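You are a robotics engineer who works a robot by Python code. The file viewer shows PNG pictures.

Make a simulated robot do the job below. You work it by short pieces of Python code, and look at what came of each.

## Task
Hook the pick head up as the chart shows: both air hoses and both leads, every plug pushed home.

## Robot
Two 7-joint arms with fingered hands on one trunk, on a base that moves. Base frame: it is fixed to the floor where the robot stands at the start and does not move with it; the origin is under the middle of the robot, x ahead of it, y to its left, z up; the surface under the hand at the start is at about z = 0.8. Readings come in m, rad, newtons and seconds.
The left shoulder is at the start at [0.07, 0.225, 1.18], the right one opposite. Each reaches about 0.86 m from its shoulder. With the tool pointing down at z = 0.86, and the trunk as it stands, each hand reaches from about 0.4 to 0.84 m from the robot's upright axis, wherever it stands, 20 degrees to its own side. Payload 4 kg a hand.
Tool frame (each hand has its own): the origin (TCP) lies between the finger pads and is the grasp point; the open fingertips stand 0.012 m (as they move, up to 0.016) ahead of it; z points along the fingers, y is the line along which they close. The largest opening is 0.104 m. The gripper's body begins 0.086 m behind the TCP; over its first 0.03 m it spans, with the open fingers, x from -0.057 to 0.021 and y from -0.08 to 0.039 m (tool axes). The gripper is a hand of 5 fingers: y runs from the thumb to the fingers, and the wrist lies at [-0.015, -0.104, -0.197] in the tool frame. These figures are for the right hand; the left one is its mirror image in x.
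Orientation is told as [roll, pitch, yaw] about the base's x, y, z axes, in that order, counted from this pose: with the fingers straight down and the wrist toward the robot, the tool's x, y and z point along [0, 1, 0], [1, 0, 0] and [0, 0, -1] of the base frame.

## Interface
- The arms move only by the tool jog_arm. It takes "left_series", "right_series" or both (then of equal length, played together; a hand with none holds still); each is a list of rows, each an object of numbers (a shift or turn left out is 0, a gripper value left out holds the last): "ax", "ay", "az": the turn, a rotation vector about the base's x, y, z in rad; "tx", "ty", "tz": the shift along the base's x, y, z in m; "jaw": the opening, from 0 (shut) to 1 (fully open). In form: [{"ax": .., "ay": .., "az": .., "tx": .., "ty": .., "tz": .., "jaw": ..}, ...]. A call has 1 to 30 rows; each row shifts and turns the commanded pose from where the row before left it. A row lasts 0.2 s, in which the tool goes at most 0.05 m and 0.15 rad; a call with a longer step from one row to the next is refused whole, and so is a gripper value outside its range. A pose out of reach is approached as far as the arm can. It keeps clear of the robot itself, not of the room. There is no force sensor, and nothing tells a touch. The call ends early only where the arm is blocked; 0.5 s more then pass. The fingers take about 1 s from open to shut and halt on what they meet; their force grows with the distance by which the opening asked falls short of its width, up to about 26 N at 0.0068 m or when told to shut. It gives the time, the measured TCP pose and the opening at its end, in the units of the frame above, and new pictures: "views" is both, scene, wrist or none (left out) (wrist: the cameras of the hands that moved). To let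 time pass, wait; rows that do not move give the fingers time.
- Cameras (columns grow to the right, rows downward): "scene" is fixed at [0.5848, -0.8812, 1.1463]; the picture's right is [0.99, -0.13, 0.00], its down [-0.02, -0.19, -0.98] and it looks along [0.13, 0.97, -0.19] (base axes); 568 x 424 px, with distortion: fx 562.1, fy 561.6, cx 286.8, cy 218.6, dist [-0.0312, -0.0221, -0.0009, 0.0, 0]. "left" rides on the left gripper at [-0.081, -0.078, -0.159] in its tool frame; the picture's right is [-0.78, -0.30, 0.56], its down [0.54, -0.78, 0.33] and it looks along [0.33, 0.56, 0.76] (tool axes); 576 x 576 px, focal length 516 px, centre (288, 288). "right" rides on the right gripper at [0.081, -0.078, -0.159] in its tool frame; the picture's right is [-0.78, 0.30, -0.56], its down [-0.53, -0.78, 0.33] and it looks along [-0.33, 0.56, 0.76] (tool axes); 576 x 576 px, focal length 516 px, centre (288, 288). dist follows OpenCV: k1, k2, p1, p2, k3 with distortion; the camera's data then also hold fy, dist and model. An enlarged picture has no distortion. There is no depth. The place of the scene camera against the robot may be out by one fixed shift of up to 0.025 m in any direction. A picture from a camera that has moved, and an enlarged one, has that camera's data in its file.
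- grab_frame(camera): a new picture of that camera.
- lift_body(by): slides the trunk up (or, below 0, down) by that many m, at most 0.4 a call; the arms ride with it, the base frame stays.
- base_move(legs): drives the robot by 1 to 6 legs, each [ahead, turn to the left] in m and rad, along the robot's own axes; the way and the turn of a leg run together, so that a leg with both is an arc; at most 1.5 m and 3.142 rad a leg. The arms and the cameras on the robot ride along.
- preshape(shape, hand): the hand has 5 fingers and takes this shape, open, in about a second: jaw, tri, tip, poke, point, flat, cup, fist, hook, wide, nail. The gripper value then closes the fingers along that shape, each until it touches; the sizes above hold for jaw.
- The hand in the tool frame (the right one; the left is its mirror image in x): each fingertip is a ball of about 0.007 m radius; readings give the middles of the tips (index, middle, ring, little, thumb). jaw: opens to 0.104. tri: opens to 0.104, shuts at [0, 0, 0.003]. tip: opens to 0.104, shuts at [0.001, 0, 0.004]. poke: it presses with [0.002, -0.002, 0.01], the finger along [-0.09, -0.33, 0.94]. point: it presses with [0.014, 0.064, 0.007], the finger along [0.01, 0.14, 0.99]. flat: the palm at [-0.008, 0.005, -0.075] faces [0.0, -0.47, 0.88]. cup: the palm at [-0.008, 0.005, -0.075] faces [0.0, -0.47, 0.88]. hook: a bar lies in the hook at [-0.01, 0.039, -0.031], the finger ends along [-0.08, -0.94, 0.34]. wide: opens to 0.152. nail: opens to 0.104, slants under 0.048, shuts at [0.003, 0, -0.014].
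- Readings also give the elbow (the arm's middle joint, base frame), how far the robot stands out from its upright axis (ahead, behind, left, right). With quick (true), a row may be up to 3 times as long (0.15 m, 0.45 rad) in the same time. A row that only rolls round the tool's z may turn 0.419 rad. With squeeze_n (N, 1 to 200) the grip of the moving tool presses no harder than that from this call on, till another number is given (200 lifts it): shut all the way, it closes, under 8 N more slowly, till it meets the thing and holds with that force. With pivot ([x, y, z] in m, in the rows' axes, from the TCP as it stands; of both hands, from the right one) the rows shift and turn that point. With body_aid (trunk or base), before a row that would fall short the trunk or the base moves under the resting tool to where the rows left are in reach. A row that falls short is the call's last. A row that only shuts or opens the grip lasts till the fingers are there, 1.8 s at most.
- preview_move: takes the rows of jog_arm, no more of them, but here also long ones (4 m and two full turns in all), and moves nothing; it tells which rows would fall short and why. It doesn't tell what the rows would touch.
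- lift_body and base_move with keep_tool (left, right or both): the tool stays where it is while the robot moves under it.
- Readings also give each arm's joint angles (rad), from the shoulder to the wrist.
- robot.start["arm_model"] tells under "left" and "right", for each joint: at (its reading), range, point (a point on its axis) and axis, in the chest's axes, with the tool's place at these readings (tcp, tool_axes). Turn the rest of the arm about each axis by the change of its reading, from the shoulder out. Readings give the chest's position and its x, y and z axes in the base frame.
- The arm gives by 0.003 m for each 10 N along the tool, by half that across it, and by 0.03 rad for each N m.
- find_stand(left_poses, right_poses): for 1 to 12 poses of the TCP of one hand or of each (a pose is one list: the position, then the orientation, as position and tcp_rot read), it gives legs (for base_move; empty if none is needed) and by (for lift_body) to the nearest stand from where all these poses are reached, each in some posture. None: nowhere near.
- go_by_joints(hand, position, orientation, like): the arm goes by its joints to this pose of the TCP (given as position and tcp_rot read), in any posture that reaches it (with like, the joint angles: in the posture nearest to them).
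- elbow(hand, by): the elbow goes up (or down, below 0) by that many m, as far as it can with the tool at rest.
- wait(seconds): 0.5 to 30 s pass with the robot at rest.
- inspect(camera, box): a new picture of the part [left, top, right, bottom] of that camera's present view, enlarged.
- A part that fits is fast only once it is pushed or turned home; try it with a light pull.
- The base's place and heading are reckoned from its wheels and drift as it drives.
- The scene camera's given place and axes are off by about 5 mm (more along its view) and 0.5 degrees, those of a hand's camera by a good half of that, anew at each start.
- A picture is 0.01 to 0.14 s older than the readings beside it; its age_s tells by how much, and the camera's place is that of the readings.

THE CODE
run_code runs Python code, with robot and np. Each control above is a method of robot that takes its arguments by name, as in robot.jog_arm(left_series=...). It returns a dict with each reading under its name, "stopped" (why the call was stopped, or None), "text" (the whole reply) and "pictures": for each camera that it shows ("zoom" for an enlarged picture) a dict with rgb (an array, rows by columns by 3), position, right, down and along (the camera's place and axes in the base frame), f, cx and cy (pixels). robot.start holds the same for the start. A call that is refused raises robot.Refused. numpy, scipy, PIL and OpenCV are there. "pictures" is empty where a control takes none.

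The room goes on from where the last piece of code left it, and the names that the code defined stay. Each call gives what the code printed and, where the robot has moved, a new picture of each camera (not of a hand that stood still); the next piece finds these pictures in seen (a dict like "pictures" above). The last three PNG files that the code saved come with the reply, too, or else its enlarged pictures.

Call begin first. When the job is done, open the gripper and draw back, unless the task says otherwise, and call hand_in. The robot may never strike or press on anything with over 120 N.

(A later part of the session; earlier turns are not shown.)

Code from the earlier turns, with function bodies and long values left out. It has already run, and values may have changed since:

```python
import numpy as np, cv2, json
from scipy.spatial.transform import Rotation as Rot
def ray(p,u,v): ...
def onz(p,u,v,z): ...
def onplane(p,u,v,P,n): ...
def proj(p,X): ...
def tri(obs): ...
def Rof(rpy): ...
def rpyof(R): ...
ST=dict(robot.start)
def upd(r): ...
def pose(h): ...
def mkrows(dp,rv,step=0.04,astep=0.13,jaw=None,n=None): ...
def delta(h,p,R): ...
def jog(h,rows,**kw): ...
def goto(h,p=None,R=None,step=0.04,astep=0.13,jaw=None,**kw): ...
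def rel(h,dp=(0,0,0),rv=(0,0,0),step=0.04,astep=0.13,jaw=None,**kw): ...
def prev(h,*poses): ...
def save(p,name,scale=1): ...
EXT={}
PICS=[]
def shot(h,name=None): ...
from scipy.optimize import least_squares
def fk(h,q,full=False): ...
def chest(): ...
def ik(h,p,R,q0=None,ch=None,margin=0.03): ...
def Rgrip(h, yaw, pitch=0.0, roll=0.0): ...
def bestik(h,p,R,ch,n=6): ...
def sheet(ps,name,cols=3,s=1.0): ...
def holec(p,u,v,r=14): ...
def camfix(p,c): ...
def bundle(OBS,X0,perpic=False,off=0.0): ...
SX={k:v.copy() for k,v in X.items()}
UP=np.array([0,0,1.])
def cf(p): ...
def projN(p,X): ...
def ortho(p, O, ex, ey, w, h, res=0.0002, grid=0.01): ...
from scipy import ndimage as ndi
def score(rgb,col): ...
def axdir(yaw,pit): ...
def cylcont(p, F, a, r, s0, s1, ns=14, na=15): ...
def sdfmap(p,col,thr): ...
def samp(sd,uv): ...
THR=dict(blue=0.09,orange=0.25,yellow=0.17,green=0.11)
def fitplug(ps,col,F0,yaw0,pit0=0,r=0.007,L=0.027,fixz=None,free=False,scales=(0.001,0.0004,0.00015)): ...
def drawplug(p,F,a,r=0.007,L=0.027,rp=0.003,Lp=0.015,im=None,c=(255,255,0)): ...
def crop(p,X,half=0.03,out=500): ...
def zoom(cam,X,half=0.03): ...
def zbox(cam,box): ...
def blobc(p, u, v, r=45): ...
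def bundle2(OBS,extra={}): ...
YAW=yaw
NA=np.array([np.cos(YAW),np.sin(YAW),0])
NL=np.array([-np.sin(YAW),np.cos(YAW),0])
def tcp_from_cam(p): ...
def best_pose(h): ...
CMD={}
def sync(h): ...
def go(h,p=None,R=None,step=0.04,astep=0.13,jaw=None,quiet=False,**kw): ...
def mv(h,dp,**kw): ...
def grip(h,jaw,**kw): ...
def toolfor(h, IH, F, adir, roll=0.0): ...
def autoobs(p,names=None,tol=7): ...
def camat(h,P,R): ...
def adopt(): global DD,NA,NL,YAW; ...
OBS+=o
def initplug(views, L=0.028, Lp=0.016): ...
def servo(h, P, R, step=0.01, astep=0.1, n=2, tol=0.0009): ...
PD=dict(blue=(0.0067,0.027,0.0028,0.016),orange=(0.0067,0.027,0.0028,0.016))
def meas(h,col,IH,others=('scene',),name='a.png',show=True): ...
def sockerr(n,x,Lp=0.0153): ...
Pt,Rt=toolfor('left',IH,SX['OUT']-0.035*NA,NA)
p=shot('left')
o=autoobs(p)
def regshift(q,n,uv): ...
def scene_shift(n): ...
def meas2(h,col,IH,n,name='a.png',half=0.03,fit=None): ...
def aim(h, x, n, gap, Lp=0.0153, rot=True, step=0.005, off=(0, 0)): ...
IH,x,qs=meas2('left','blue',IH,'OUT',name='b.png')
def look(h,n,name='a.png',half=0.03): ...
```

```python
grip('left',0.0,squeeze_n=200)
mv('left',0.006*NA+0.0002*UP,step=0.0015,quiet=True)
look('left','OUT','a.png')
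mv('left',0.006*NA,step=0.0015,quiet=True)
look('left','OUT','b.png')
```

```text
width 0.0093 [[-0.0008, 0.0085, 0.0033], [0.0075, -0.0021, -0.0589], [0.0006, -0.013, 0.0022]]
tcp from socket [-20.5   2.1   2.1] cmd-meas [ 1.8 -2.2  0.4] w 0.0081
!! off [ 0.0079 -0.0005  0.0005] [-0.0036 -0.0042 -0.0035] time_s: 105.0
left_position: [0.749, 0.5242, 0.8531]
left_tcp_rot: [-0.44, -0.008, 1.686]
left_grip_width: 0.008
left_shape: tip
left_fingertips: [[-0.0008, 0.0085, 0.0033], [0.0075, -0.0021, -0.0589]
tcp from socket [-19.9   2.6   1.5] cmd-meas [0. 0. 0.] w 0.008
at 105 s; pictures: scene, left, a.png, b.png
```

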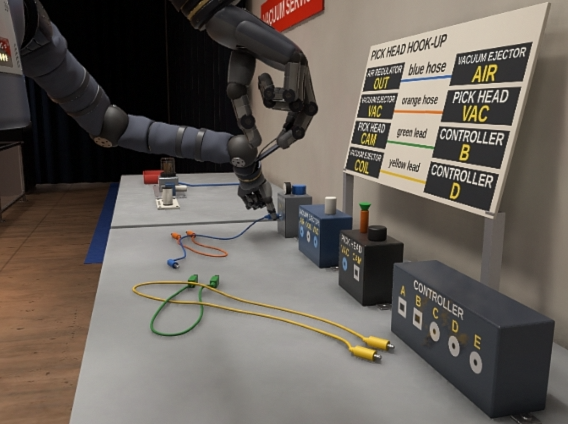

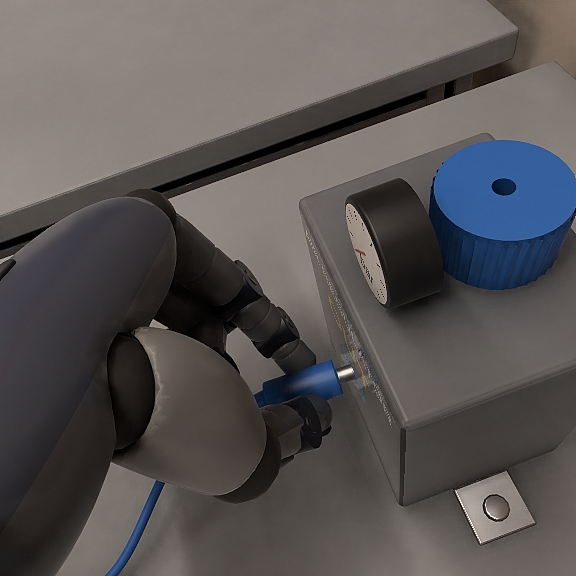

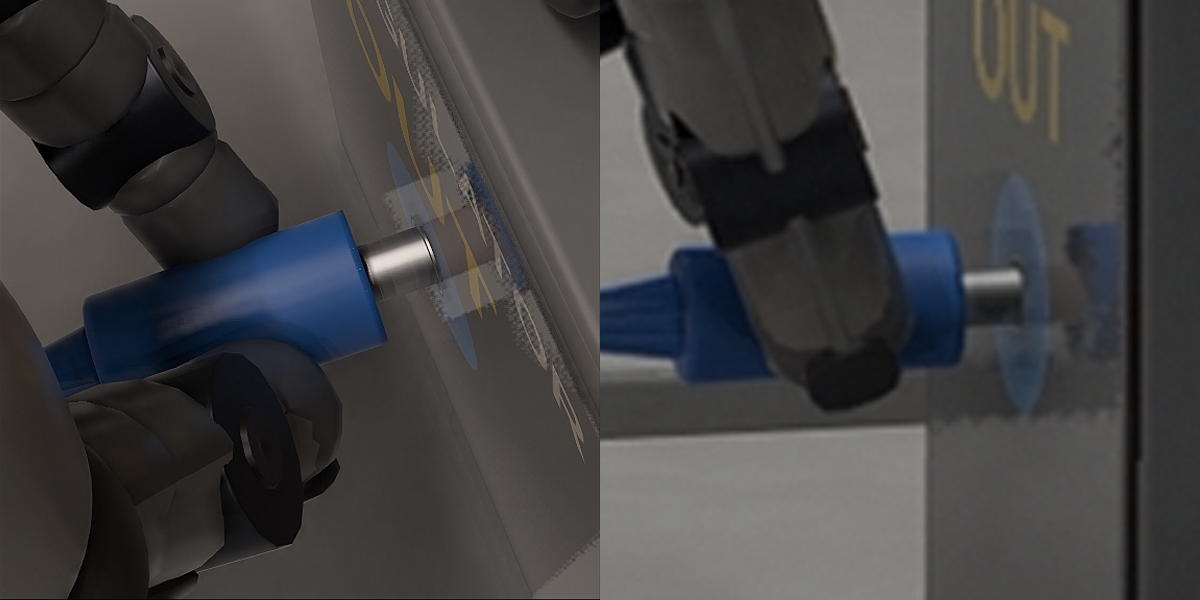

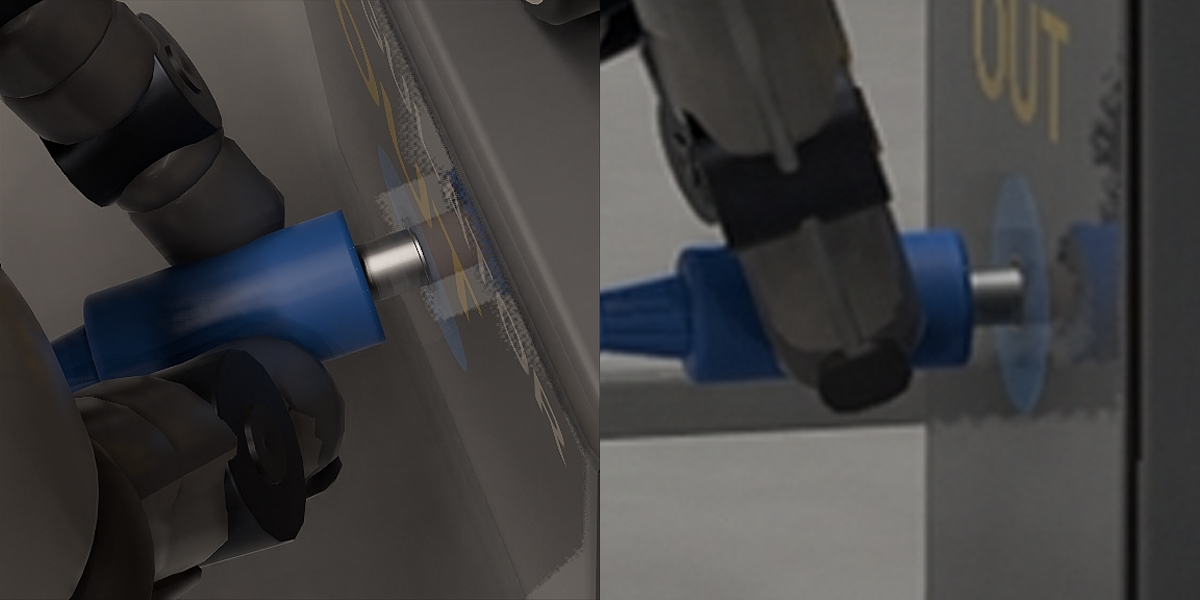

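```python
r=upd(robot.wait(seconds=0.5));print(r['text'])
z=zbox('scene',[200,110,340,250]);save(z,'a.png',1.5)
```

```text
time_s: 105.5
left_position: [0.7491, 0.5242, 0.8531]
left_tcp_rot: [-0.437, -0.009, 1.689]
left_grip_width: 0.008
left_shape: tip
left_fingertips: [[-0.0008, 0.0085, 0.0033], [0.0075, -0.0021, -0.0589], [0.0244, -0.0038, -0.0653], [0.0366, -0.0054, -0.0709], [0.0012, -0.013, 0.0015]]
left_joint angles: [0.461, 0.864, -0.628, 1.396, 0.185, -1.372, 2.224]
left_elbow: [0.3658, 0.4677, 1.0809]
right_position: [0.6584, -0.2496, 1.0904]
right_tcp_rot: [-0.002, -0.004, 0.002]
right_grip_width: 0.0175
right_shape: tri
right_fingertips: [[0.0081, 0.0151, 0.0048], [-0.0091, 0.0158, 0.0041], [-0.0255, -0.007, -0.0543], [-0.0368, -0.0078, -0.0616], [-0.0005, -0.0158, 0.0028]]
right_joint angles: [1.974, 1.176, -1.972, 2.272, -2.08, 1.173, -1.927]
right_elbow: [0.3894, -0.524, 1.3177]
trunk travel left (down, up): [-0.765, 0.175]
robot x, y, heading: [0.1843, 0.0025, -0.005]
stands out: [0.578, 0.27, 0.563, 0.594]
chest position: [0.1806, -0.0001, 1.2705]
chest axes: [[1.0, -0.0018, 0.0021], [0.0018, 1.0, 0.0004], [-0.0021, -0.0004, 1.0]]
at 106 s; pictures: scene, a.png
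```

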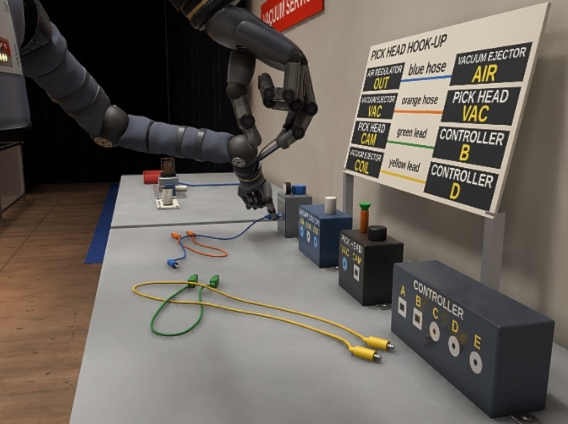

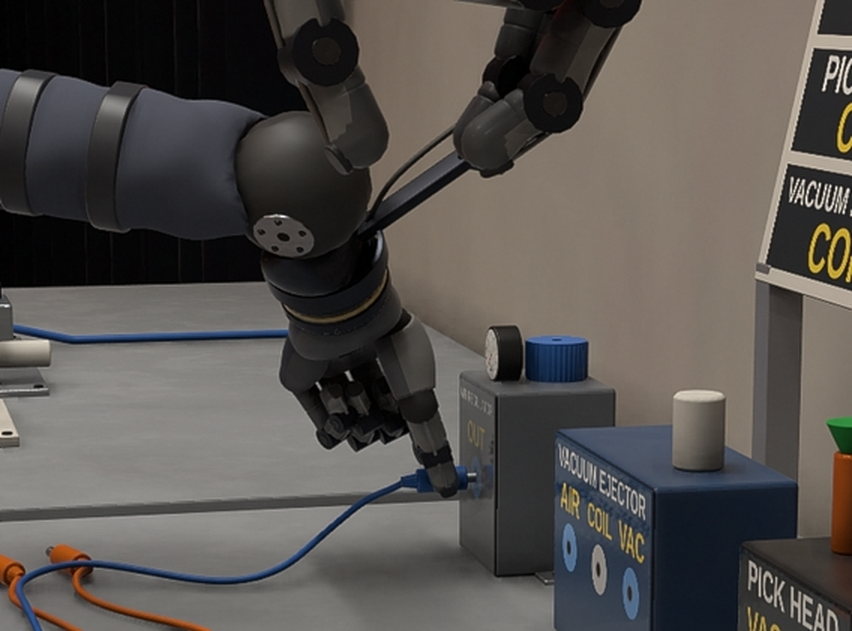

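```python
def gapimg(n,half=0.02,out=400):
    c=SX[n]-0.008*NA;zs=zoom('scene',c,0.03);q=crop(cf(zs),c,half,out);q['position']=q['position']+scene_shift(n)
    im=q['rgb'].copy()
    for k in range(0,16):
        u,v=proj(q,SX[n]-k*0.001*NA-0.0085*UP);cv2.line(im,(int(round(u)),int(v)),(int(round(u)),int(v)+(14 if k%5==0 else 6)),(255,255,0),1)
    return im
def st(h,n):
    P,R=best_pose(h);e=CMD[h][0]-P;d=P-SX[n]
    print('tcp',(np.array([d@NA,d@NL,d[2]])*1000).round(1),'cmd-meas',(np.array([e@NA,e@NL,e[2]])*1000).round(1),rpyof(R).round(3),'w',ST[h+'_grip_width'])
def nudge(h,dp,rv=(0,0,0),step=0.0015,**kw):
    r=jog(h,mkrows(dp,rv,step,0.02),**kw);CMD[h]=(CMD[h][0]+np.array(dp),Rot.from_rotvec(rv).as_matrix()@CMD[h][1]);return r
ims=[gapimg('OUT')];st('left','OUT')
for k in range(2):
    nudge('left',-0.003*NA);st('left','OUT');ims.append(gapimg('OUT'))
sheet(ims,'a.png',cols=3)
```

```text
tcp [-19.8   2.6   1.6] cmd-meas [-0.1  0.1 -0. ] [-0.438 -0.009  1.688] w 0.008
tcp [-20.2   2.4   1.9] cmd-meas [-2.7  0.3 -0.3] [-0.441 -0.007  1.685] w 0.008
tcp [-20.8   1.8   2.4] cmd-meas [-5.1  0.8 -0.8] [-0.443 -0.007  1.684] w 0.008
at 107 s; pictures: scene, a.png
```

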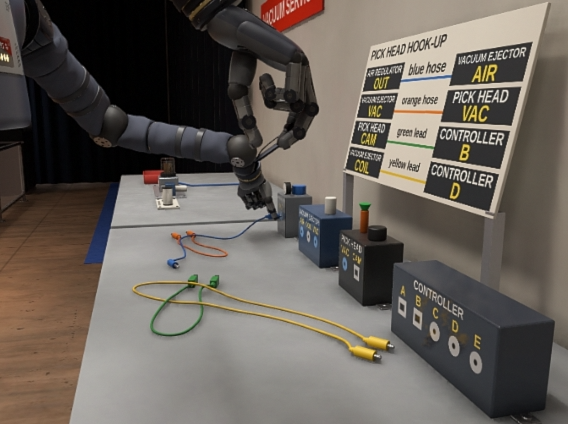

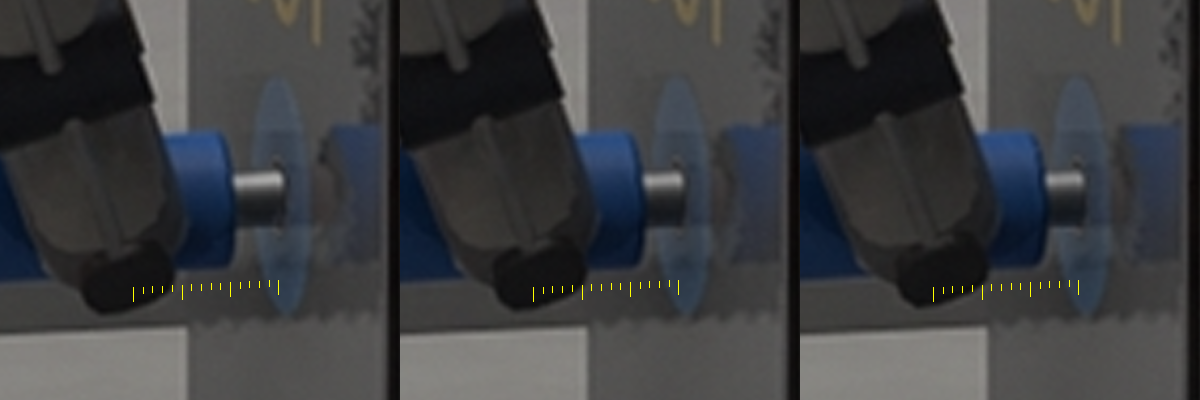

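```python
upd(robot.wait(seconds=1.0));ims=[gapimg('OUT')];st('left','OUT')
for k in range(3):
    nudge('left',0.002*NA);st('left','OUT');ims.append(gapimg('OUT'))
sheet(ims,'a.png',cols=4)
```

```text
tcp [-20.8   1.9   2.4] cmd-meas [-5.1  0.8 -0.8] [-0.443 -0.007  1.683] w 0.008
tcp [-20.6   2.1   2.4] cmd-meas [-3.3  0.6 -0.8] [-0.441 -0.007  1.683] w 0.008
tcp [-19.4   2.4   2.9] cmd-meas [-2.5  0.3 -1.3] [-0.44  -0.008  1.682] w 0.008
tcp [-18.9   2.3   1.8] cmd-meas [-1.   0.3 -0.2] [-0.439 -0.007  1.684] w 0.008
at 110 s; pictures: scene, a.png
```

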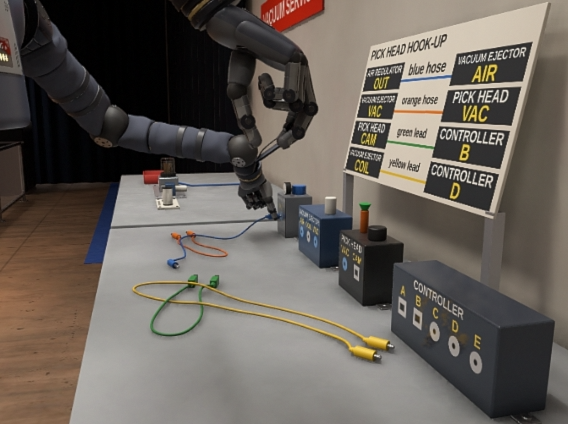

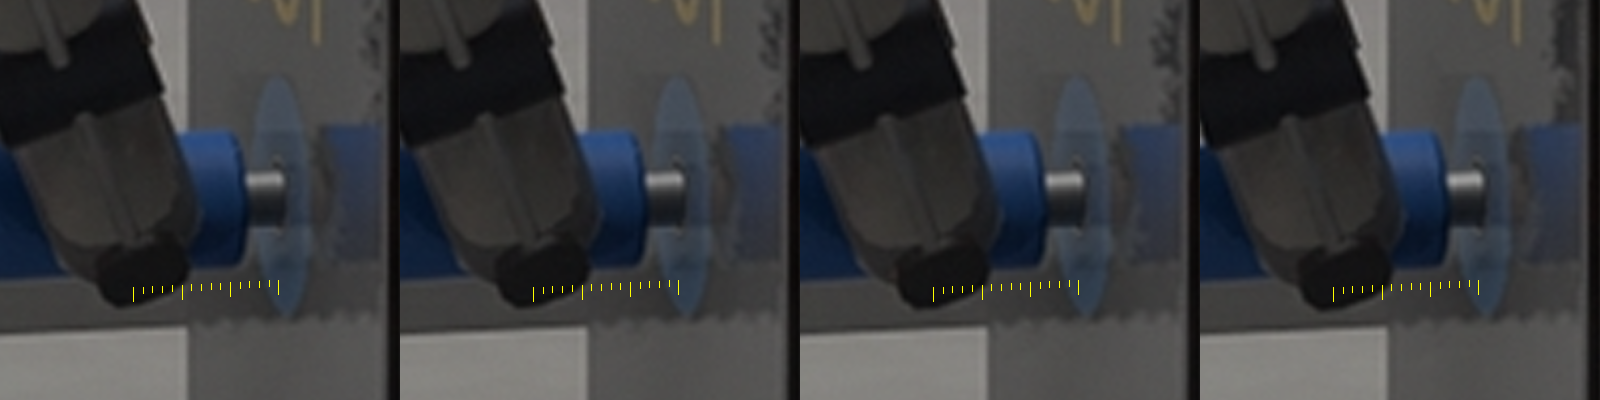

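```python
def wiggle(h,amp=0.0008,fwd=0.0,n=1):
    rows=[]
    pts=[(0,0),(0,-1),(1,0),(0,1),(-1,0)]*1+[(0,-1),(1,0),(0,1),(-1,0)]*(n-1)+[(0,0)]
    for (a0,b0),(a1,b1) in zip(pts[:-1],pts[1:]):
        d=amp*((a1-a0)*NL+(b1-b0)*UP)+fwd*NA/(len(pts)-1)
        rows+=mkrows(d,(0,0,0),n=2)
    r=jog(h,rows);CMD[h]=(CMD[h][0]+fwd*NA,CMD[h][1]);return r
ims=[]
wiggle('left',0.001,0.001);st('left','OUT');ims.append(gapimg('OUT'))
wiggle('left',0.001,0.003);st('left','OUT');ims.append(gapimg('OUT'))
nudge('left',-0.004*NA);st('left','OUT');ims.append(gapimg('OUT'))
nudge('left',-0.004*NA);st('left','OUT');ims.append(gapimg('OUT'))
sheet(ims,'a.png',cols=4);look('left','OUT','b.png')
```

```text
tcp [-18.6   1.9   1.6] cmd-meas [-0.3  0.7 -0.1] [-0.438 -0.009  1.686] w 0.008
tcp [-15.    2.    2.7] cmd-meas [-0.9  0.7 -1.2] [-0.44  -0.007  1.684] w 0.0081
tcp [-15.4   1.5   1.9] cmd-meas [-4.5  1.2 -0.3] [-0.442 -0.007  1.682] w 0.0081
tcp [-16.    1.6   2.2] cmd-meas [-7.9  1.  -0.7] [-0.446 -0.006  1.682] w 0.007
tcp from socket [-16.    1.6   2.2] cmd-meas [-7.9  1.  -0.7] w 0.007
at 116 s; pictures: scene, a.png, b.png
```

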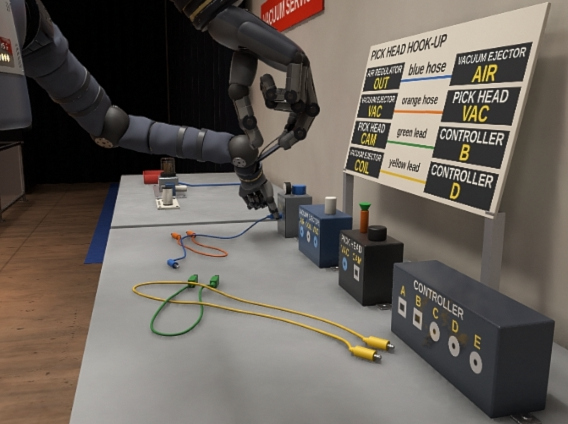

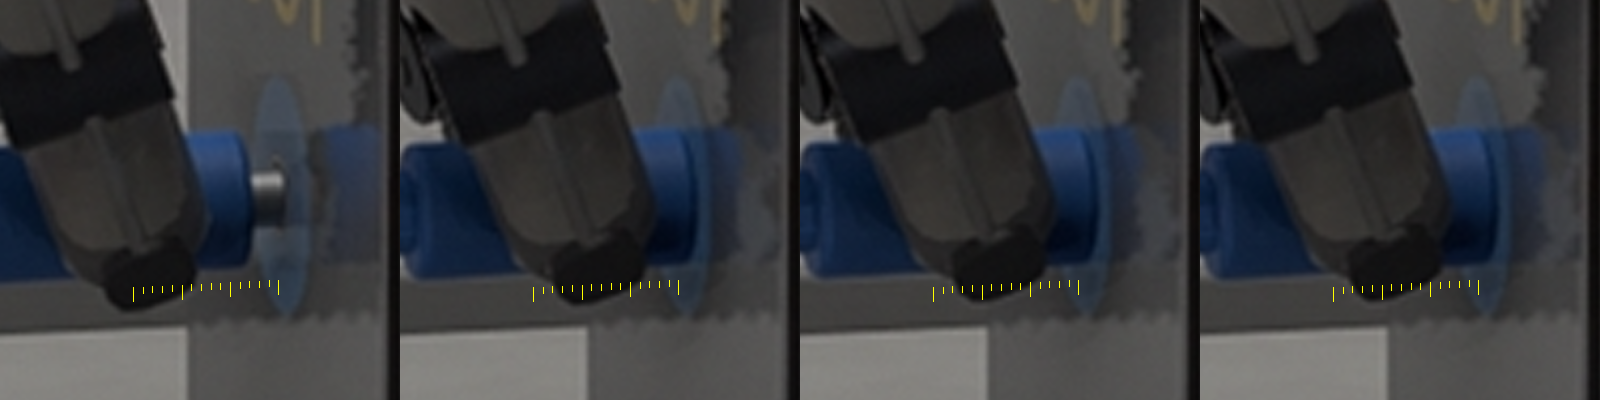

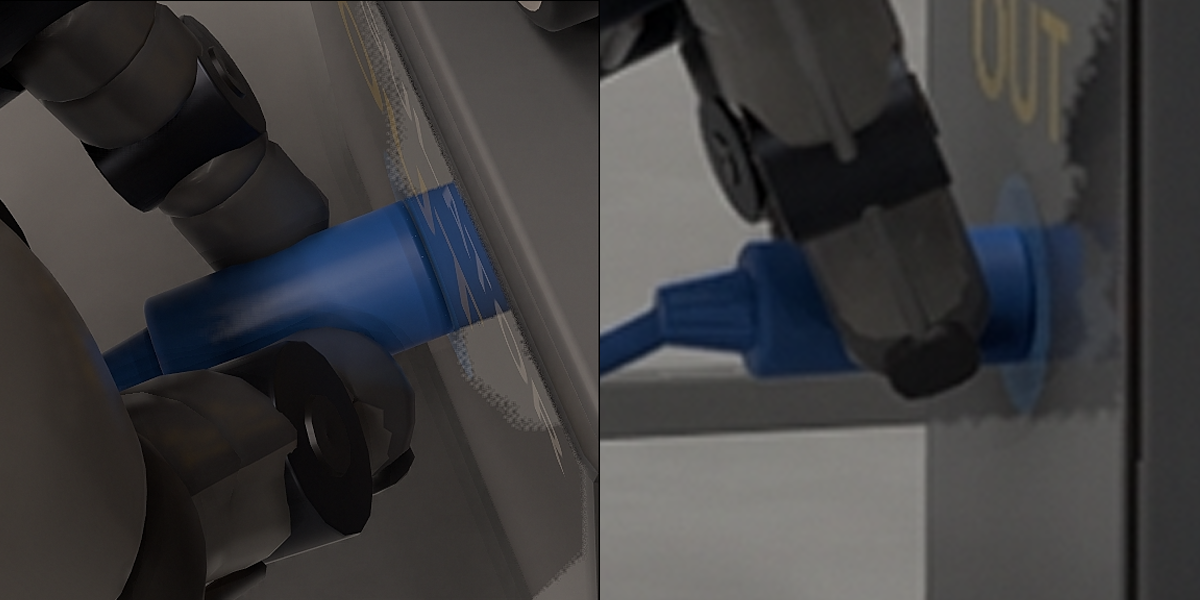

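```python
nudge('left',-0.0015*NA);st('left','OUT');ims=[gapimg('OUT')]
nudge('left',0.004*NA);st('left','OUT');ims.append(gapimg('OUT'))
nudge('left',-0.0015*NA)
grip('left',0.3)
sync('left')
mv('left',-0.015*NA+0.02*UP,step=0.008)
mv('left',-0.03*NA+0.04*UP,step=0.02)
ims.append(gapimg('OUT'));sheet(ims,'a.png',cols=3)
z=zoom('scene',[0.52,0.40,0.81],0.1);save(z,'b.png',1.5)
```

```text
tcp [-16.4   1.4   2.2] cmd-meas [-9.   1.2 -0.6] [-0.446 -0.006  1.682] w 0.0072
tcp [-15.6   1.7   1.3] cmd-meas [-5.8  0.9  0.2] [-0.445 -0.006  1.685] w 0.0081
width 0.0318 [[0.0006, 0.0234, 0.0028], [0.0097, -0.0039, -0.048], [0.0006, -0.024, 0.0033]]
left cmd-read mm [ 0.6  0.8 -0.5] [ 0.001  0.001 -0.001]
left cmd-read mm [1.6 0.7 0.3] [ 0.001  0.001 -0.001]
at 122 s; pictures: scene, left, a.png, b.png
```

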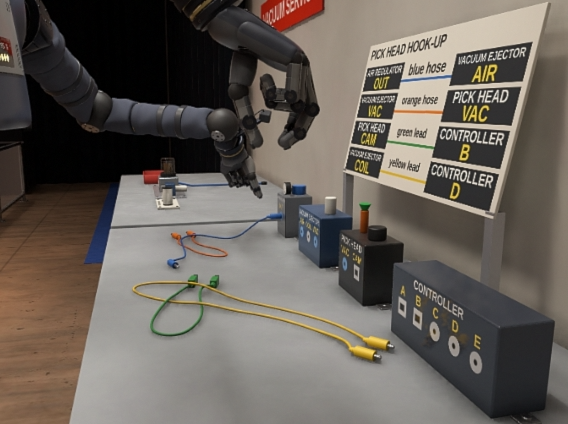

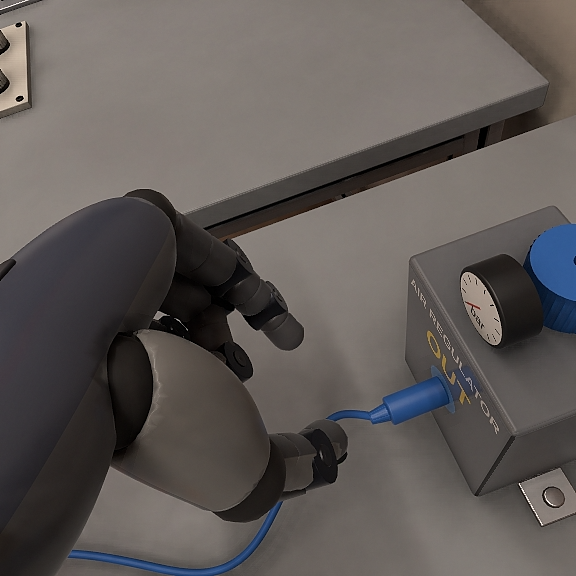

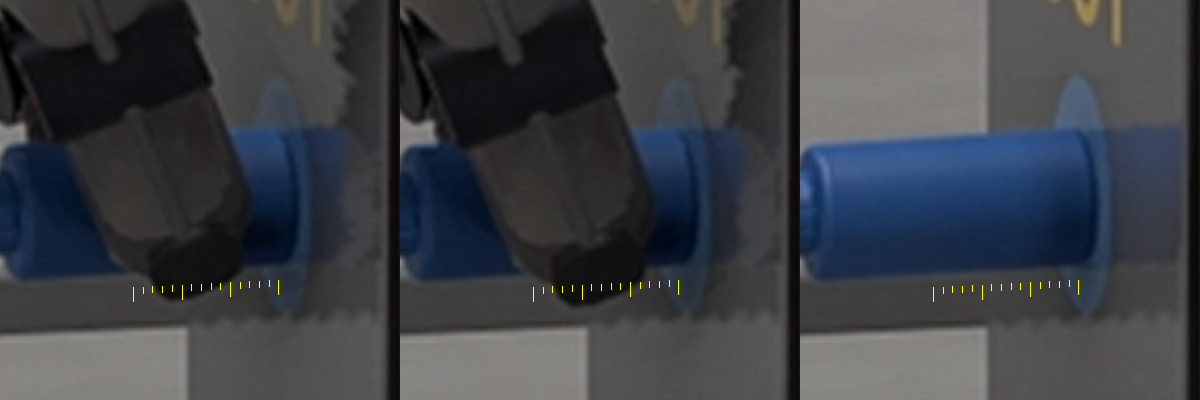

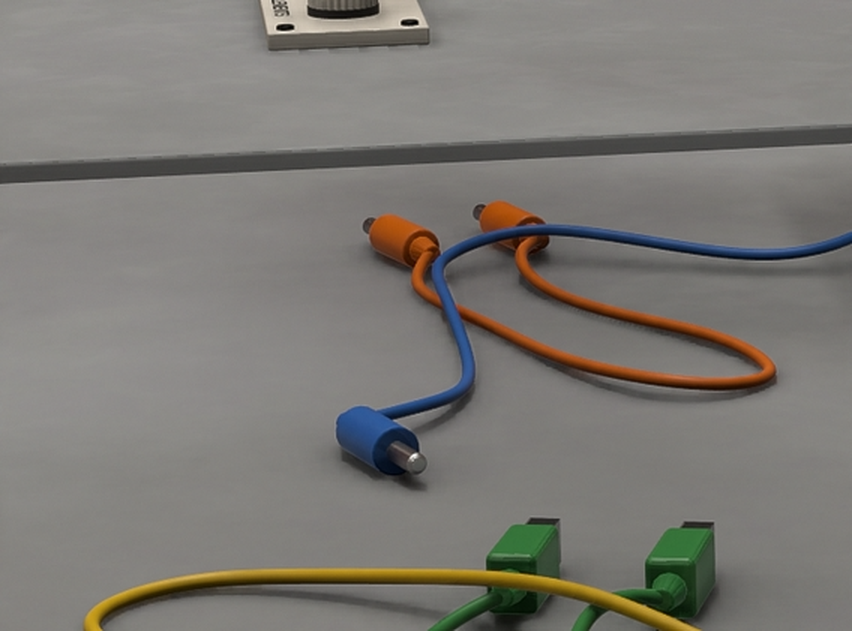

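```python
ZT=0.8011
def blobs(q,col,C,size=0.16,z=None,k=0.009):
    z=ZT+0.007 if z is None else z;res=0.0004;O=np.array([C[0],C[1],z])
    o=ortho(q,O,[1,0,0],[0,1,0],size,size,res,grid=0)
    m=(score(o,col)>THR[col]).astype(np.uint8);kk=int(k/res)|1
    m=cv2.morphologyEx(m,cv2.MORPH_OPEN,cv2.getStructuringElement(cv2.MORPH_ELLIPSE,(kk,kk)))
    n,lab=cv2.connectedComponents(m);out=[]
    for i in range(1,n):
        ys,xs=np.nonzero(lab==i);P=np.c_[(xs-m.shape[1]/2)*res,-(ys-m.shape[0]/2)*res]
        w,V=np.linalg.eigh(np.cov(P.T));out.append((O[:2]+P.mean(0),np.arctan2(V[1,1],V[0,1]),len(xs)*res*res*1e6))
    return sorted(out,key=lambda b:np.linalg.norm(b[0]-np.array(C[:2])))
def findplug(h,col,C,yaw,name='a.png',scene=True):
    r,L,rp,Lp=PD[col]
    p=shot(h);o=autoobs(p);OBS.extend(o)
    P,R=best_pose(h);t,E=EXT[h];M=R@E;ov=dict(position=P+R@t,right=M[:,0],down=M[:,1],along=M[:,2])
    b=blobs(cf(dict(p,**ov)),col,C);print(b[:3]);c,ya,ar=b[0]
    if np.cos(ya-yaw)<0: ya+=np.pi
    ya=yaw+(ya-yaw+np.pi)%(2*np.pi)-np.pi
    Cn=np.r_[c,ZT+r];F=Cn+axdir(ya,0)*(L/2+0.001)
    qs=[cf(dict(zoom(h,Cn,0.035),**ov))]
    x,g=fitplug(qs,col,F,ya,r=r,L=L,fixz=ZT+r,scales=(0.002,0.0007,0.00025));print('flat',x[:5],g)
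    qs.append(cf(zoom('scene',Cn,0.03)))
    if scene: x,g=fitplug(qs,col,x[:3],x[3],r=r,L=L,scales=(0.002,0.0007,0.0004));print('both',x[:5],g)
    sheet([drawplug(crop(q,Cn,0.035,520),x[:3],axdir(*x[3:5]),r,L,rp,Lp) for q in qs],name,cols=2)
    return x
C0=onz(cf(z),375/1.5,440/1.5,0.808);print(C0)
Rg=Rgrip('left',-1.1,0.45);Ph=C0+[0,0,0.06]-0.015*axdir(-1.1,0)
print(prev('left',([0.58,0.40,0.95],Rgrip('left',-0.6,0.45)),(Ph,Rg),(C0+[0,0,0.004],Rg))['text'][:400])
```

```text
[0.5121 0.2606 0.808 ]
every row is in reach
left fingertips at the last pose, as now bent (base frame): [[0.534, 0.27, 0.809], [0.496, 0.285, 0.851], [0.486, 0.299, 0.851], [0.478, 0.31, 0.853], [0.492, 0.249, 0.81]]
at 122 s; pictures: scene
```

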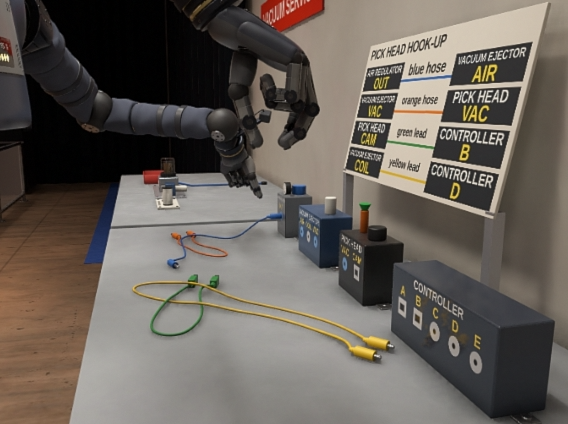

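```python
go('left',[0.60,0.40,0.93],Rgrip('left',-0.5,0.45))
go('left',Ph,Rg)
x=findplug('left','blue',C0,-1.1);print(ST['left_joint angles'],ST['left_elbow'])
```

```text
left cmd-read mm [1.5 0.1 1.2] [ 0.001 -0.    -0.001]
left cmd-read mm [ 1.9 -0.8 -1.2] [-0.002 -0.    -0.003]
[(array([0.5135, 0.254 ]), np.float64(1.9883043979705106), 333.28000000000003)]
flat [ 0.5182  0.2434  0.8078 -1.1243 -0.0002] 0.8490566037735849
both [ 0.5174  0.2436  0.8099 -1.1029 -0.043 ] 0.68
[-0.325, 1.421, -0.749, 2.396, -0.351, -0.895, 2.313] [0.2463, 0.5481, 1.2054]
at 125 s; pictures: scene, left, a.png
```

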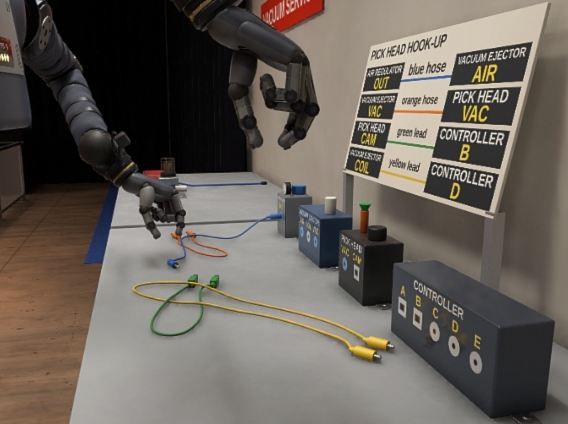

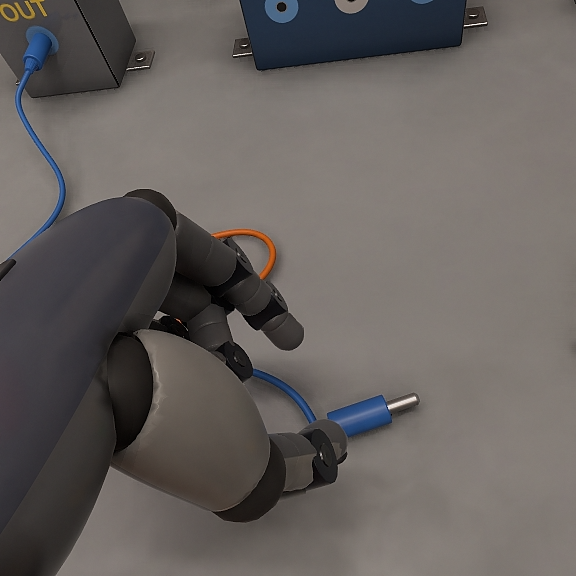

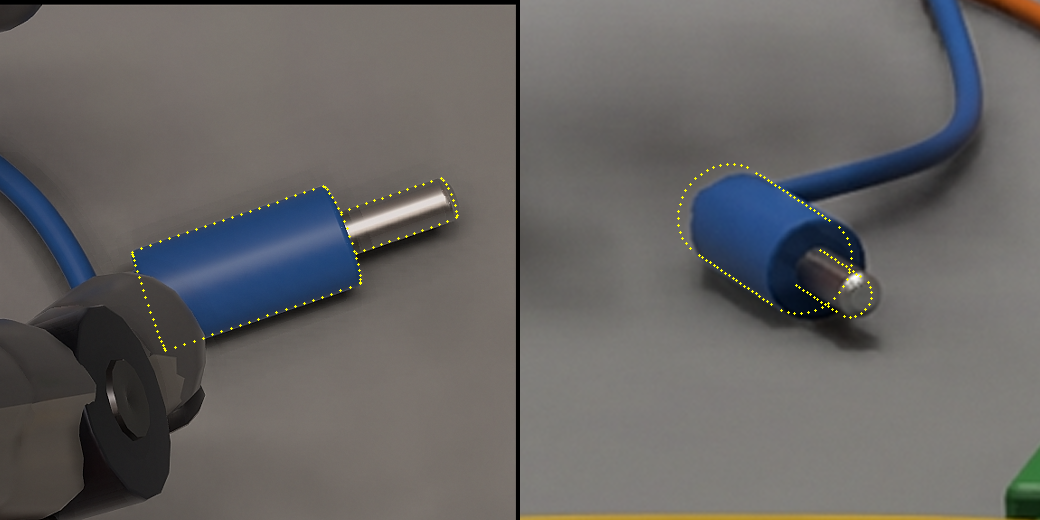

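```python
def descend(h,x,pitch=0.45,back=0.0155,zc=None,hover=0.02):
    zc=ZT+0.0063 if zc is None else zc
    a=axdir(x[3],0);Cn=x[:3]-back*axdir(*x[3:5]);Rg=Rgrip(h,x[3],pitch);Pg=np.r_[Cn[:2],zc]-Rg@np.array([0,0,0.0035])
    servo(h,Pg+[0,0,hover],Rg,step=0.02)
    Pm,Rm=best_pose(h)
    go(h,CMD[h][0]+Pg-Pm,step=0.006,quiet=True)
    Pm,Rm=best_pose(h);print('down err',((Pg-Pm)*1000).round(1))
    return Cn,Pg,Rg
def close(h,x,n=15):
    jog(h,[{'jaw':0.0}]+[{}]*4,squeeze_n=n) if False else None
    grip(h,0.0,squeeze_n=n);upd(robot.wait(seconds=1.0));print('w',ST[h+'_grip_width'],np.array(ST[h+'_fingertips'])[[0,4]].tolist())
    P,R=best_pose(h);return dict(F=R.T@(x[:3]-P),a=R.T@axdir(*x[3:5]))
x=np.array([0.5182,0.2434,0.8078,-1.1243,0,0.0067,0.027])
grip('left',0.27)
Cn,Pg,Rg=descend('left',x)
z0=zoom('scene',Cn+[0,0,0.01],0.03);zo=zoom('left',Cn,0.035)
IH=close('left',x);print(IH)
z1=zoom('scene',Cn+[0,0,0.01],0.03)
sheet([zo,z0,z1],'a.png',cols=3)
mv('left',[0,0,0.015],step=0.005)
IH,x,qs=meas('left','blue',IH,name='b.png')
```

```text
width 0.0287 [[-0.001, 0.017, 0.0028], [0.0087, -0.0039, -0.0476], [0.0005, -0.0193, 0.002]]
left at [0.511  0.2584 0.8297] err mm [-0.1  0.3  0.9] [-0.002  0.002  0.001]
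down err [-0.5  0.8 -1.3]
width 0.0181 [[-0.0001, 0.0152, 0.0041], [0.0095, -0.0034, -0.0475], [-0.0018, -0.0178, 0.003]]
w 0.0073 [[-0.0024, 0.0083, 0.0042], [-0.002, -0.013, 0.0031]]
{'F': array([-0.0125, -0.0001,  0.0103]), 'a': array([-0.8993,  0.0032,  0.4373])}
left cmd-read mm [ 2.   0.1 -0.6] [-0.003 -0.002  0.002]
plug [ 0.5142  0.2417  0.8234 -1.4115  0.2029] good 0.29 in hand {'F': array([-0.0151, -0.0042,  0.0087]), 'a': array([-0.9339, -0.2747,  0.2289])} w 0.0068
at 131 s; pictures: scene, left, a.png, b.png
```

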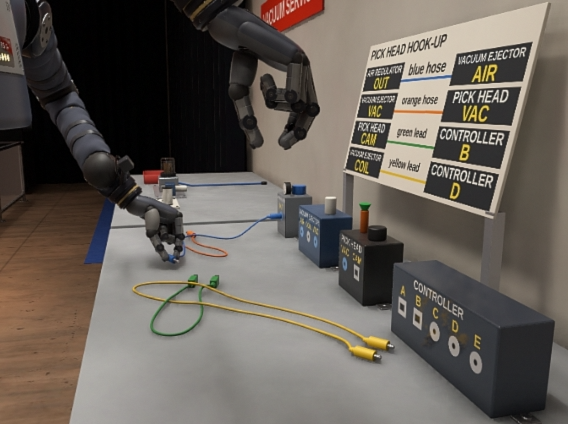

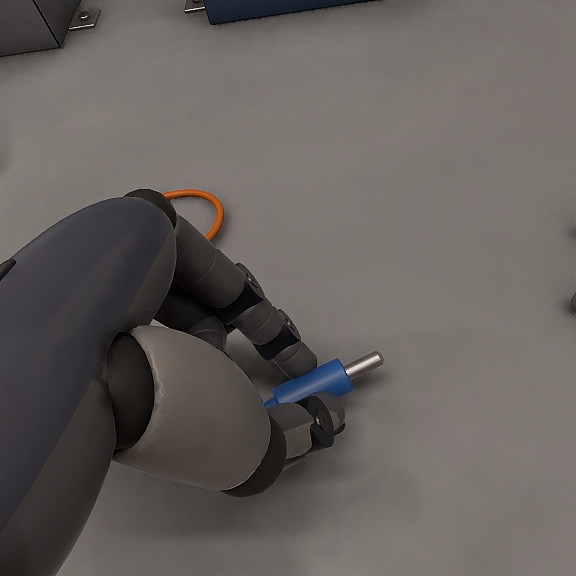

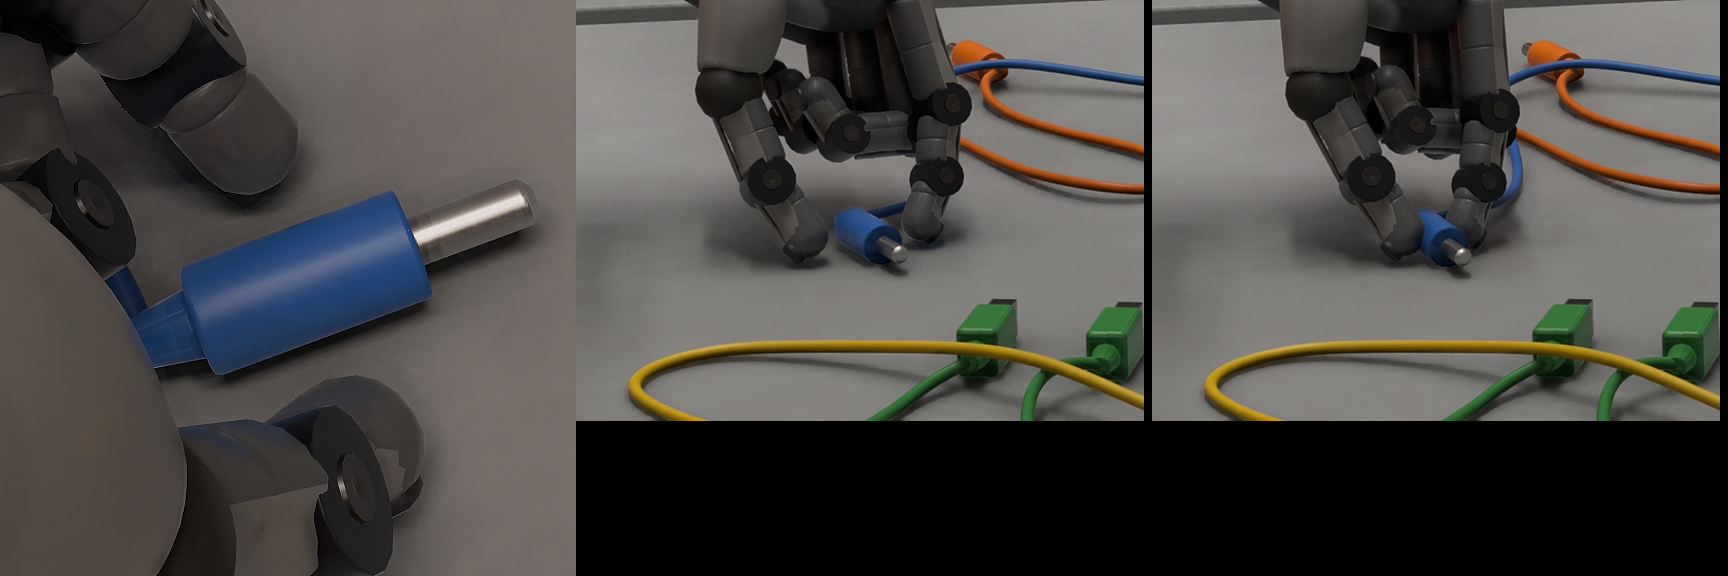

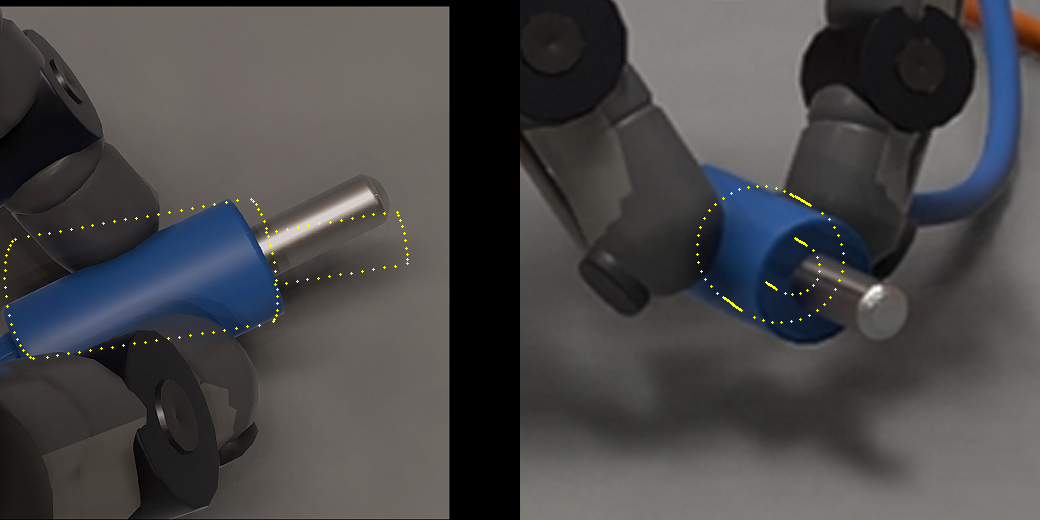

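```python
def fitplug2(ps,col,F0,yaw0,pit0,r,L,sF=0.002,sA=0.15,starts=((0,0),(0.12,0),(-0.12,0),(0,0.12),(0,-0.12)),nuis=0.0003,cont=None):
    sds=[sdfmap(p,col,THR[col]) for p in ps];x00=np.r_[F0,yaw0,pit0];n=len(ps)
    def pts(p,F,a,x):
        s,fa,ra=cylcont(p,F,a,r,-L,0,ns=20);return np.r_[s,fa,ra[:3],ra[-3:]]
    def errs(x):
        a=axdir(x[3],x[4]);out=[]
        for k,(p,sd) in enumerate(zip(ps,sds)):
            F=x[:3] if k==0 else x[:3]+x[5+2*(k-1)]*p['right']+x[6+2*(k-1)]*p['down']
            out.append(samp(sd,projN(p,pts(p,F,a,x)))*((F-p['position'])@p['along'])/p['f'])
        return np.concatenate(out)
    def f(x,sc):
        e=errs(x)/sc;k=np.where(e>0,1.0,0.25)
        return np.r_[e/np.sqrt(1+k*e*e)*1.5,(x[:3]-x00[:3])/sF,(x[3:5]-x00[3:5])/sA,x[5:]/nuis]
    hs=np.diag([2e-5]*3+[1e-3]*2+[2e-5]*(2*n-2));best=None
    for dy,dp in starts:
        c=np.array(F0)-0.012*axdir(yaw0,pit0)
        x=np.r_[c+0.012*axdir(yaw0+dy,pit0+dp),yaw0+dy,pit0+dp,np.zeros(2*n-2)]
        for sc in (0.001,0.0004,0.0002):
            s=least_squares(f,x,args=(sc,),x_scale=np.diag(hs)*50,max_nfev=25,jac=lambda x,sc:np.array([(f(x+h,sc)-f(x-h,sc))/(2*h.sum()) for h in hs]).T);x=s.x
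        if best is None or s.cost<best[0]: best=(s.cost,x)
    x=best[1];return np.r_[x[:5],r,L],np.mean(np.abs(errs(x))<0.00025)
def ownview(h,z,PR):
    P,R=PR;t,E=EXT[h];M=R@E
    return dict(z,position=P+R@t,right=M[:,0],down=M[:,1],along=M[:,2])
def meas(h,col,IH,others=('scene',),name='a.png',nuis=0.0015):
    r,L,rp,Lp=PD[col]
    P,R=best_pose(h);F=P+R@IH['F'];a=R@IH['a']
    qs=[cf(ownview(h,zoom(h,F-0.005*a,0.03),(P,R)))]+[cf(zoom(c,F,0.03)) for c in others]
    x,g=fitplug2(qs,col,F,np.arctan2(a[1],a[0]),np.arcsin(a[2]),r,L,nuis=nuis)
    a=axdir(*x[3:5]);I=dict(F=R.T@(x[:3]-P),a=R.T@a)
    print('plug',x[:5],'good',round(g,2),'in hand',I,'w',ST[h+'_grip_width'])
    sheet([drawplug(crop(q,x[:3],0.028,520),x[:3],a,r,L,rp,Lp) for q in qs],name,cols=len(qs))
    return I,x,qs
IH=dict(F=np.array([-0.015,-0.002,0.0095]),a=np.array([-0.895,0.1,0.435]))
IH,x,qs=meas('left','blue',IH,name='b.png')
```

```text
plug [ 0.5147  0.2423  0.8235 -1.0097 -0.0136] good 0.48 in hand {'F': array([-0.0148, -0.0034,  0.0085]), 'a': array([-0.8878,  0.1176,  0.4449])} w 0.0068
at 131 s; pictures: b.png
```

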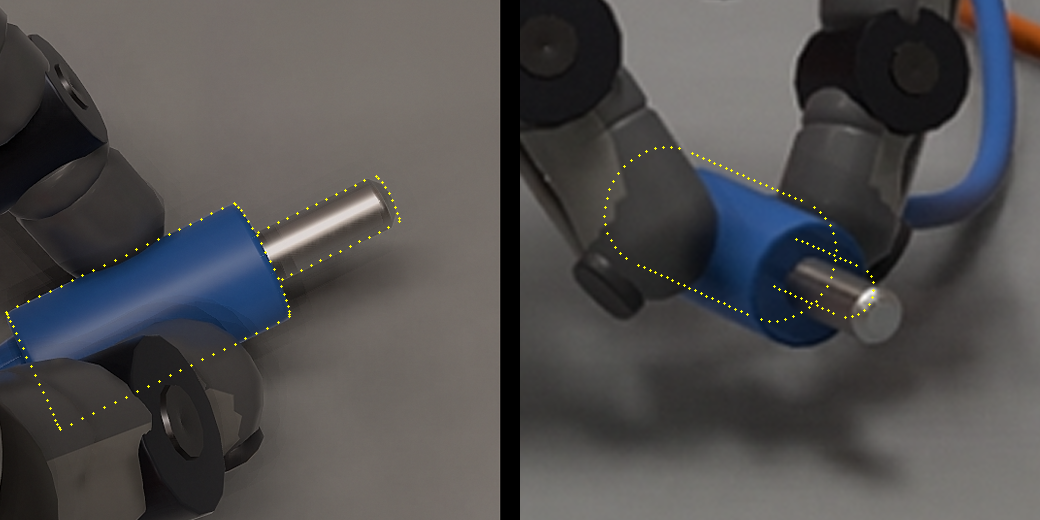

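```python
def ringfind(q,n,rng=0.004):
    # 2-D shift of the socket's ring in the picture
    c=SX[n];d=(c-q['position'])@q['along'];s=q['f']/d;H,W=q['rgb'].shape[:2]
    uv=proj(q,c)
    if not(0<uv[0]<W and 0<uv[1]<H) or (c-q['position'])@NA/d<0.03: return None
    g=cv2.GaussianBlur(q['rgb'].astype(np.float32),(0,0),max(0.6,s*0.00008))
    g=g[...,2] if n in('OUT','AIR','VAC','PV') else g.mean(2)
    if n in('OUT',): g=q['rgb'][...,2].astype(np.float32)*2-q['rgb'][...,0]
    if n in('A','B','CAM'):
        t=np.linspace(-0.011,0.011,16);o=np.full(16,0.012);P2=np.r_[np.c_[t,o],np.c_[o,-t],np.c_[-t,-o],np.c_[-o,t]]
    else:
        th=np.linspace(0,2*np.pi,64,endpoint=False);P2=0.012*np.c_[np.cos(th),np.sin(th)]
    E=projN(q,c+P2[:,:1]*NL+P2[:,1:]*UP);T=np.roll(E,-1,0)-np.roll(E,1,0);N=np.c_[T[:,1],-T[:,0]];N/=np.linalg.norm(N,axis=1)[:,None]
    N*=np.sign(((E-uv)*N).sum(1))[:,None];w=max(1.0,s*0.0002)
    def sc(D):
        A=E[None]+D[:,None]
        f=lambda P:ndi.map_coordinates(g,[P[...,1],P[...,0]],order=1,mode='nearest')
        v=f(A-w*N)-f(A+w*N);return (np.sign(v)*np.sqrt(np.abs(v))).mean(1),(v>2).mean(1)
    D0=np.zeros(2)
    for R_,k in ((rng*s,41),(rng*s/12,21)):
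        a=np.linspace(-R_,R_,k);D=D0+np.array(np.meshgrid(a,a)).reshape(2,-1).T;v,fr=sc(D);D0=D[v.argmax()];best=fr[v.argmax()]
    return (uv+D0,best) if best>0.6 else None
def meas2(h,col,IH,n,name='a.png',half=0.03,other='scene'):
    r,L,rp,Lp=PD[col]
    P,R=best_pose(h);F=P+R@IH['F'];a=R@IH['a']
    mid=(F-0.012*a+SX[n])/2
    qo=cf(ownview(h,zoom(h,mid,max(0.034,np.linalg.norm(mid-SX[n])+0.016)),(P,R)));qs=cf(zoom(other,mid,0.035))
    o=ringfind(qo,n);sh=np.zeros(3)
    if o: sh=regshift(qo,n,o[0])
    else: print('no socket seen')
    qo['position']=qo['position']+sh;P=P+sh
    o2=ringfind(qs,n)
    s2=regshift(qs,n,o2[0]) if o2 else (scene_shift(n) if other=='scene' else np.zeros(3))
    qs['position']=qs['position']+s2
    fitter=fitplug2 if col!='green' else fitbox
    x,g=fitter([qo,qs],col,F+sh,np.arctan2(a[1],a[0]),np.arcsin(a[2]),r,L,nuis=0.0001)
    a=axdir(*x[3:5]);I=dict(F=R.T@(x[:3]-P),a=R.T@a)
    print('shift',(sh*1000).round(1),o and round(o[1],2),(s2*1000).round(1),o2 and round(o2[1],2),'good',round(g,2),'in hand',I,'w',ST[h+'_grip_width']);sockerr(n,x,Lp)
    ims=[]
    for q in (qo,qs):
        c=crop(q,mid,half,640);im=drawplug(c,x[:3],a,r,L,rp,Lp)
        for u,v in projN(c,SX[n]-np.linspace(0,0.02,11)[:,None]*NA): cv2.circle(im,(int(round(u)),int(round(v))),1,(255,0,0),-1)
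        ims.append(im)
    sheet(ims,name,cols=2)
    return I,x,(qo,qs)
Pt,Rt=toolfor('left',IH,SX['AIR']-0.04*NA,NA);print(rpyof(Rt))
print(prev('left',(Pt-0.06*NA+0.01*UP,Rt),(Pt+0.05*NA,Rt))['text'][:200])
mv('left',[0,0,0.04],step=0.01)
go('left',Pt-0.05*NA+0.01*UP,Rt,step=0.02,astep=0.1)
servo('left',Pt,Rt,step=0.015)
IH,x,qs=meas2('left','blue',IH,'AIR',half=0.04)
```

```text
[-0.4645  0.      1.5766]
every row is in reach
left fingertips at the last pose, as now bent (base frame): [[0.79, 0.35, 0.849], [0.753, 0.339, 0.901], [0.736, 0.336, 0.899], [0.722, 0.335, 0.899], [0.792, 0.328, 0.851]]
left cmd-read mm [1.  1.2 1. ] [-0.003 -0.002  0.002]
left cmd-read mm [-0.4  0.3 -1.7] [ 0.004 -0.004  0.003]
left at [0.735  0.3353 0.8518] err mm [ 1.2 -0.2  0.3] [-0.006 -0.001  0.004]
shift [0.1 0.3 0.2] 1.0 [-0.4  0.  -0.1] 1.0 good 0.58 in hand {'F': array([-0.0123, -0.0033,  0.0124]), 'a': array([-0.889 ,  0.0057,  0.4578])} w 0.0069
tip from AIR along,left,up mm [-26.32  -0.96  -4.89] yaw,pitch -0.116 -0.012
at 137 s; pictures: scene, left, a.png
```

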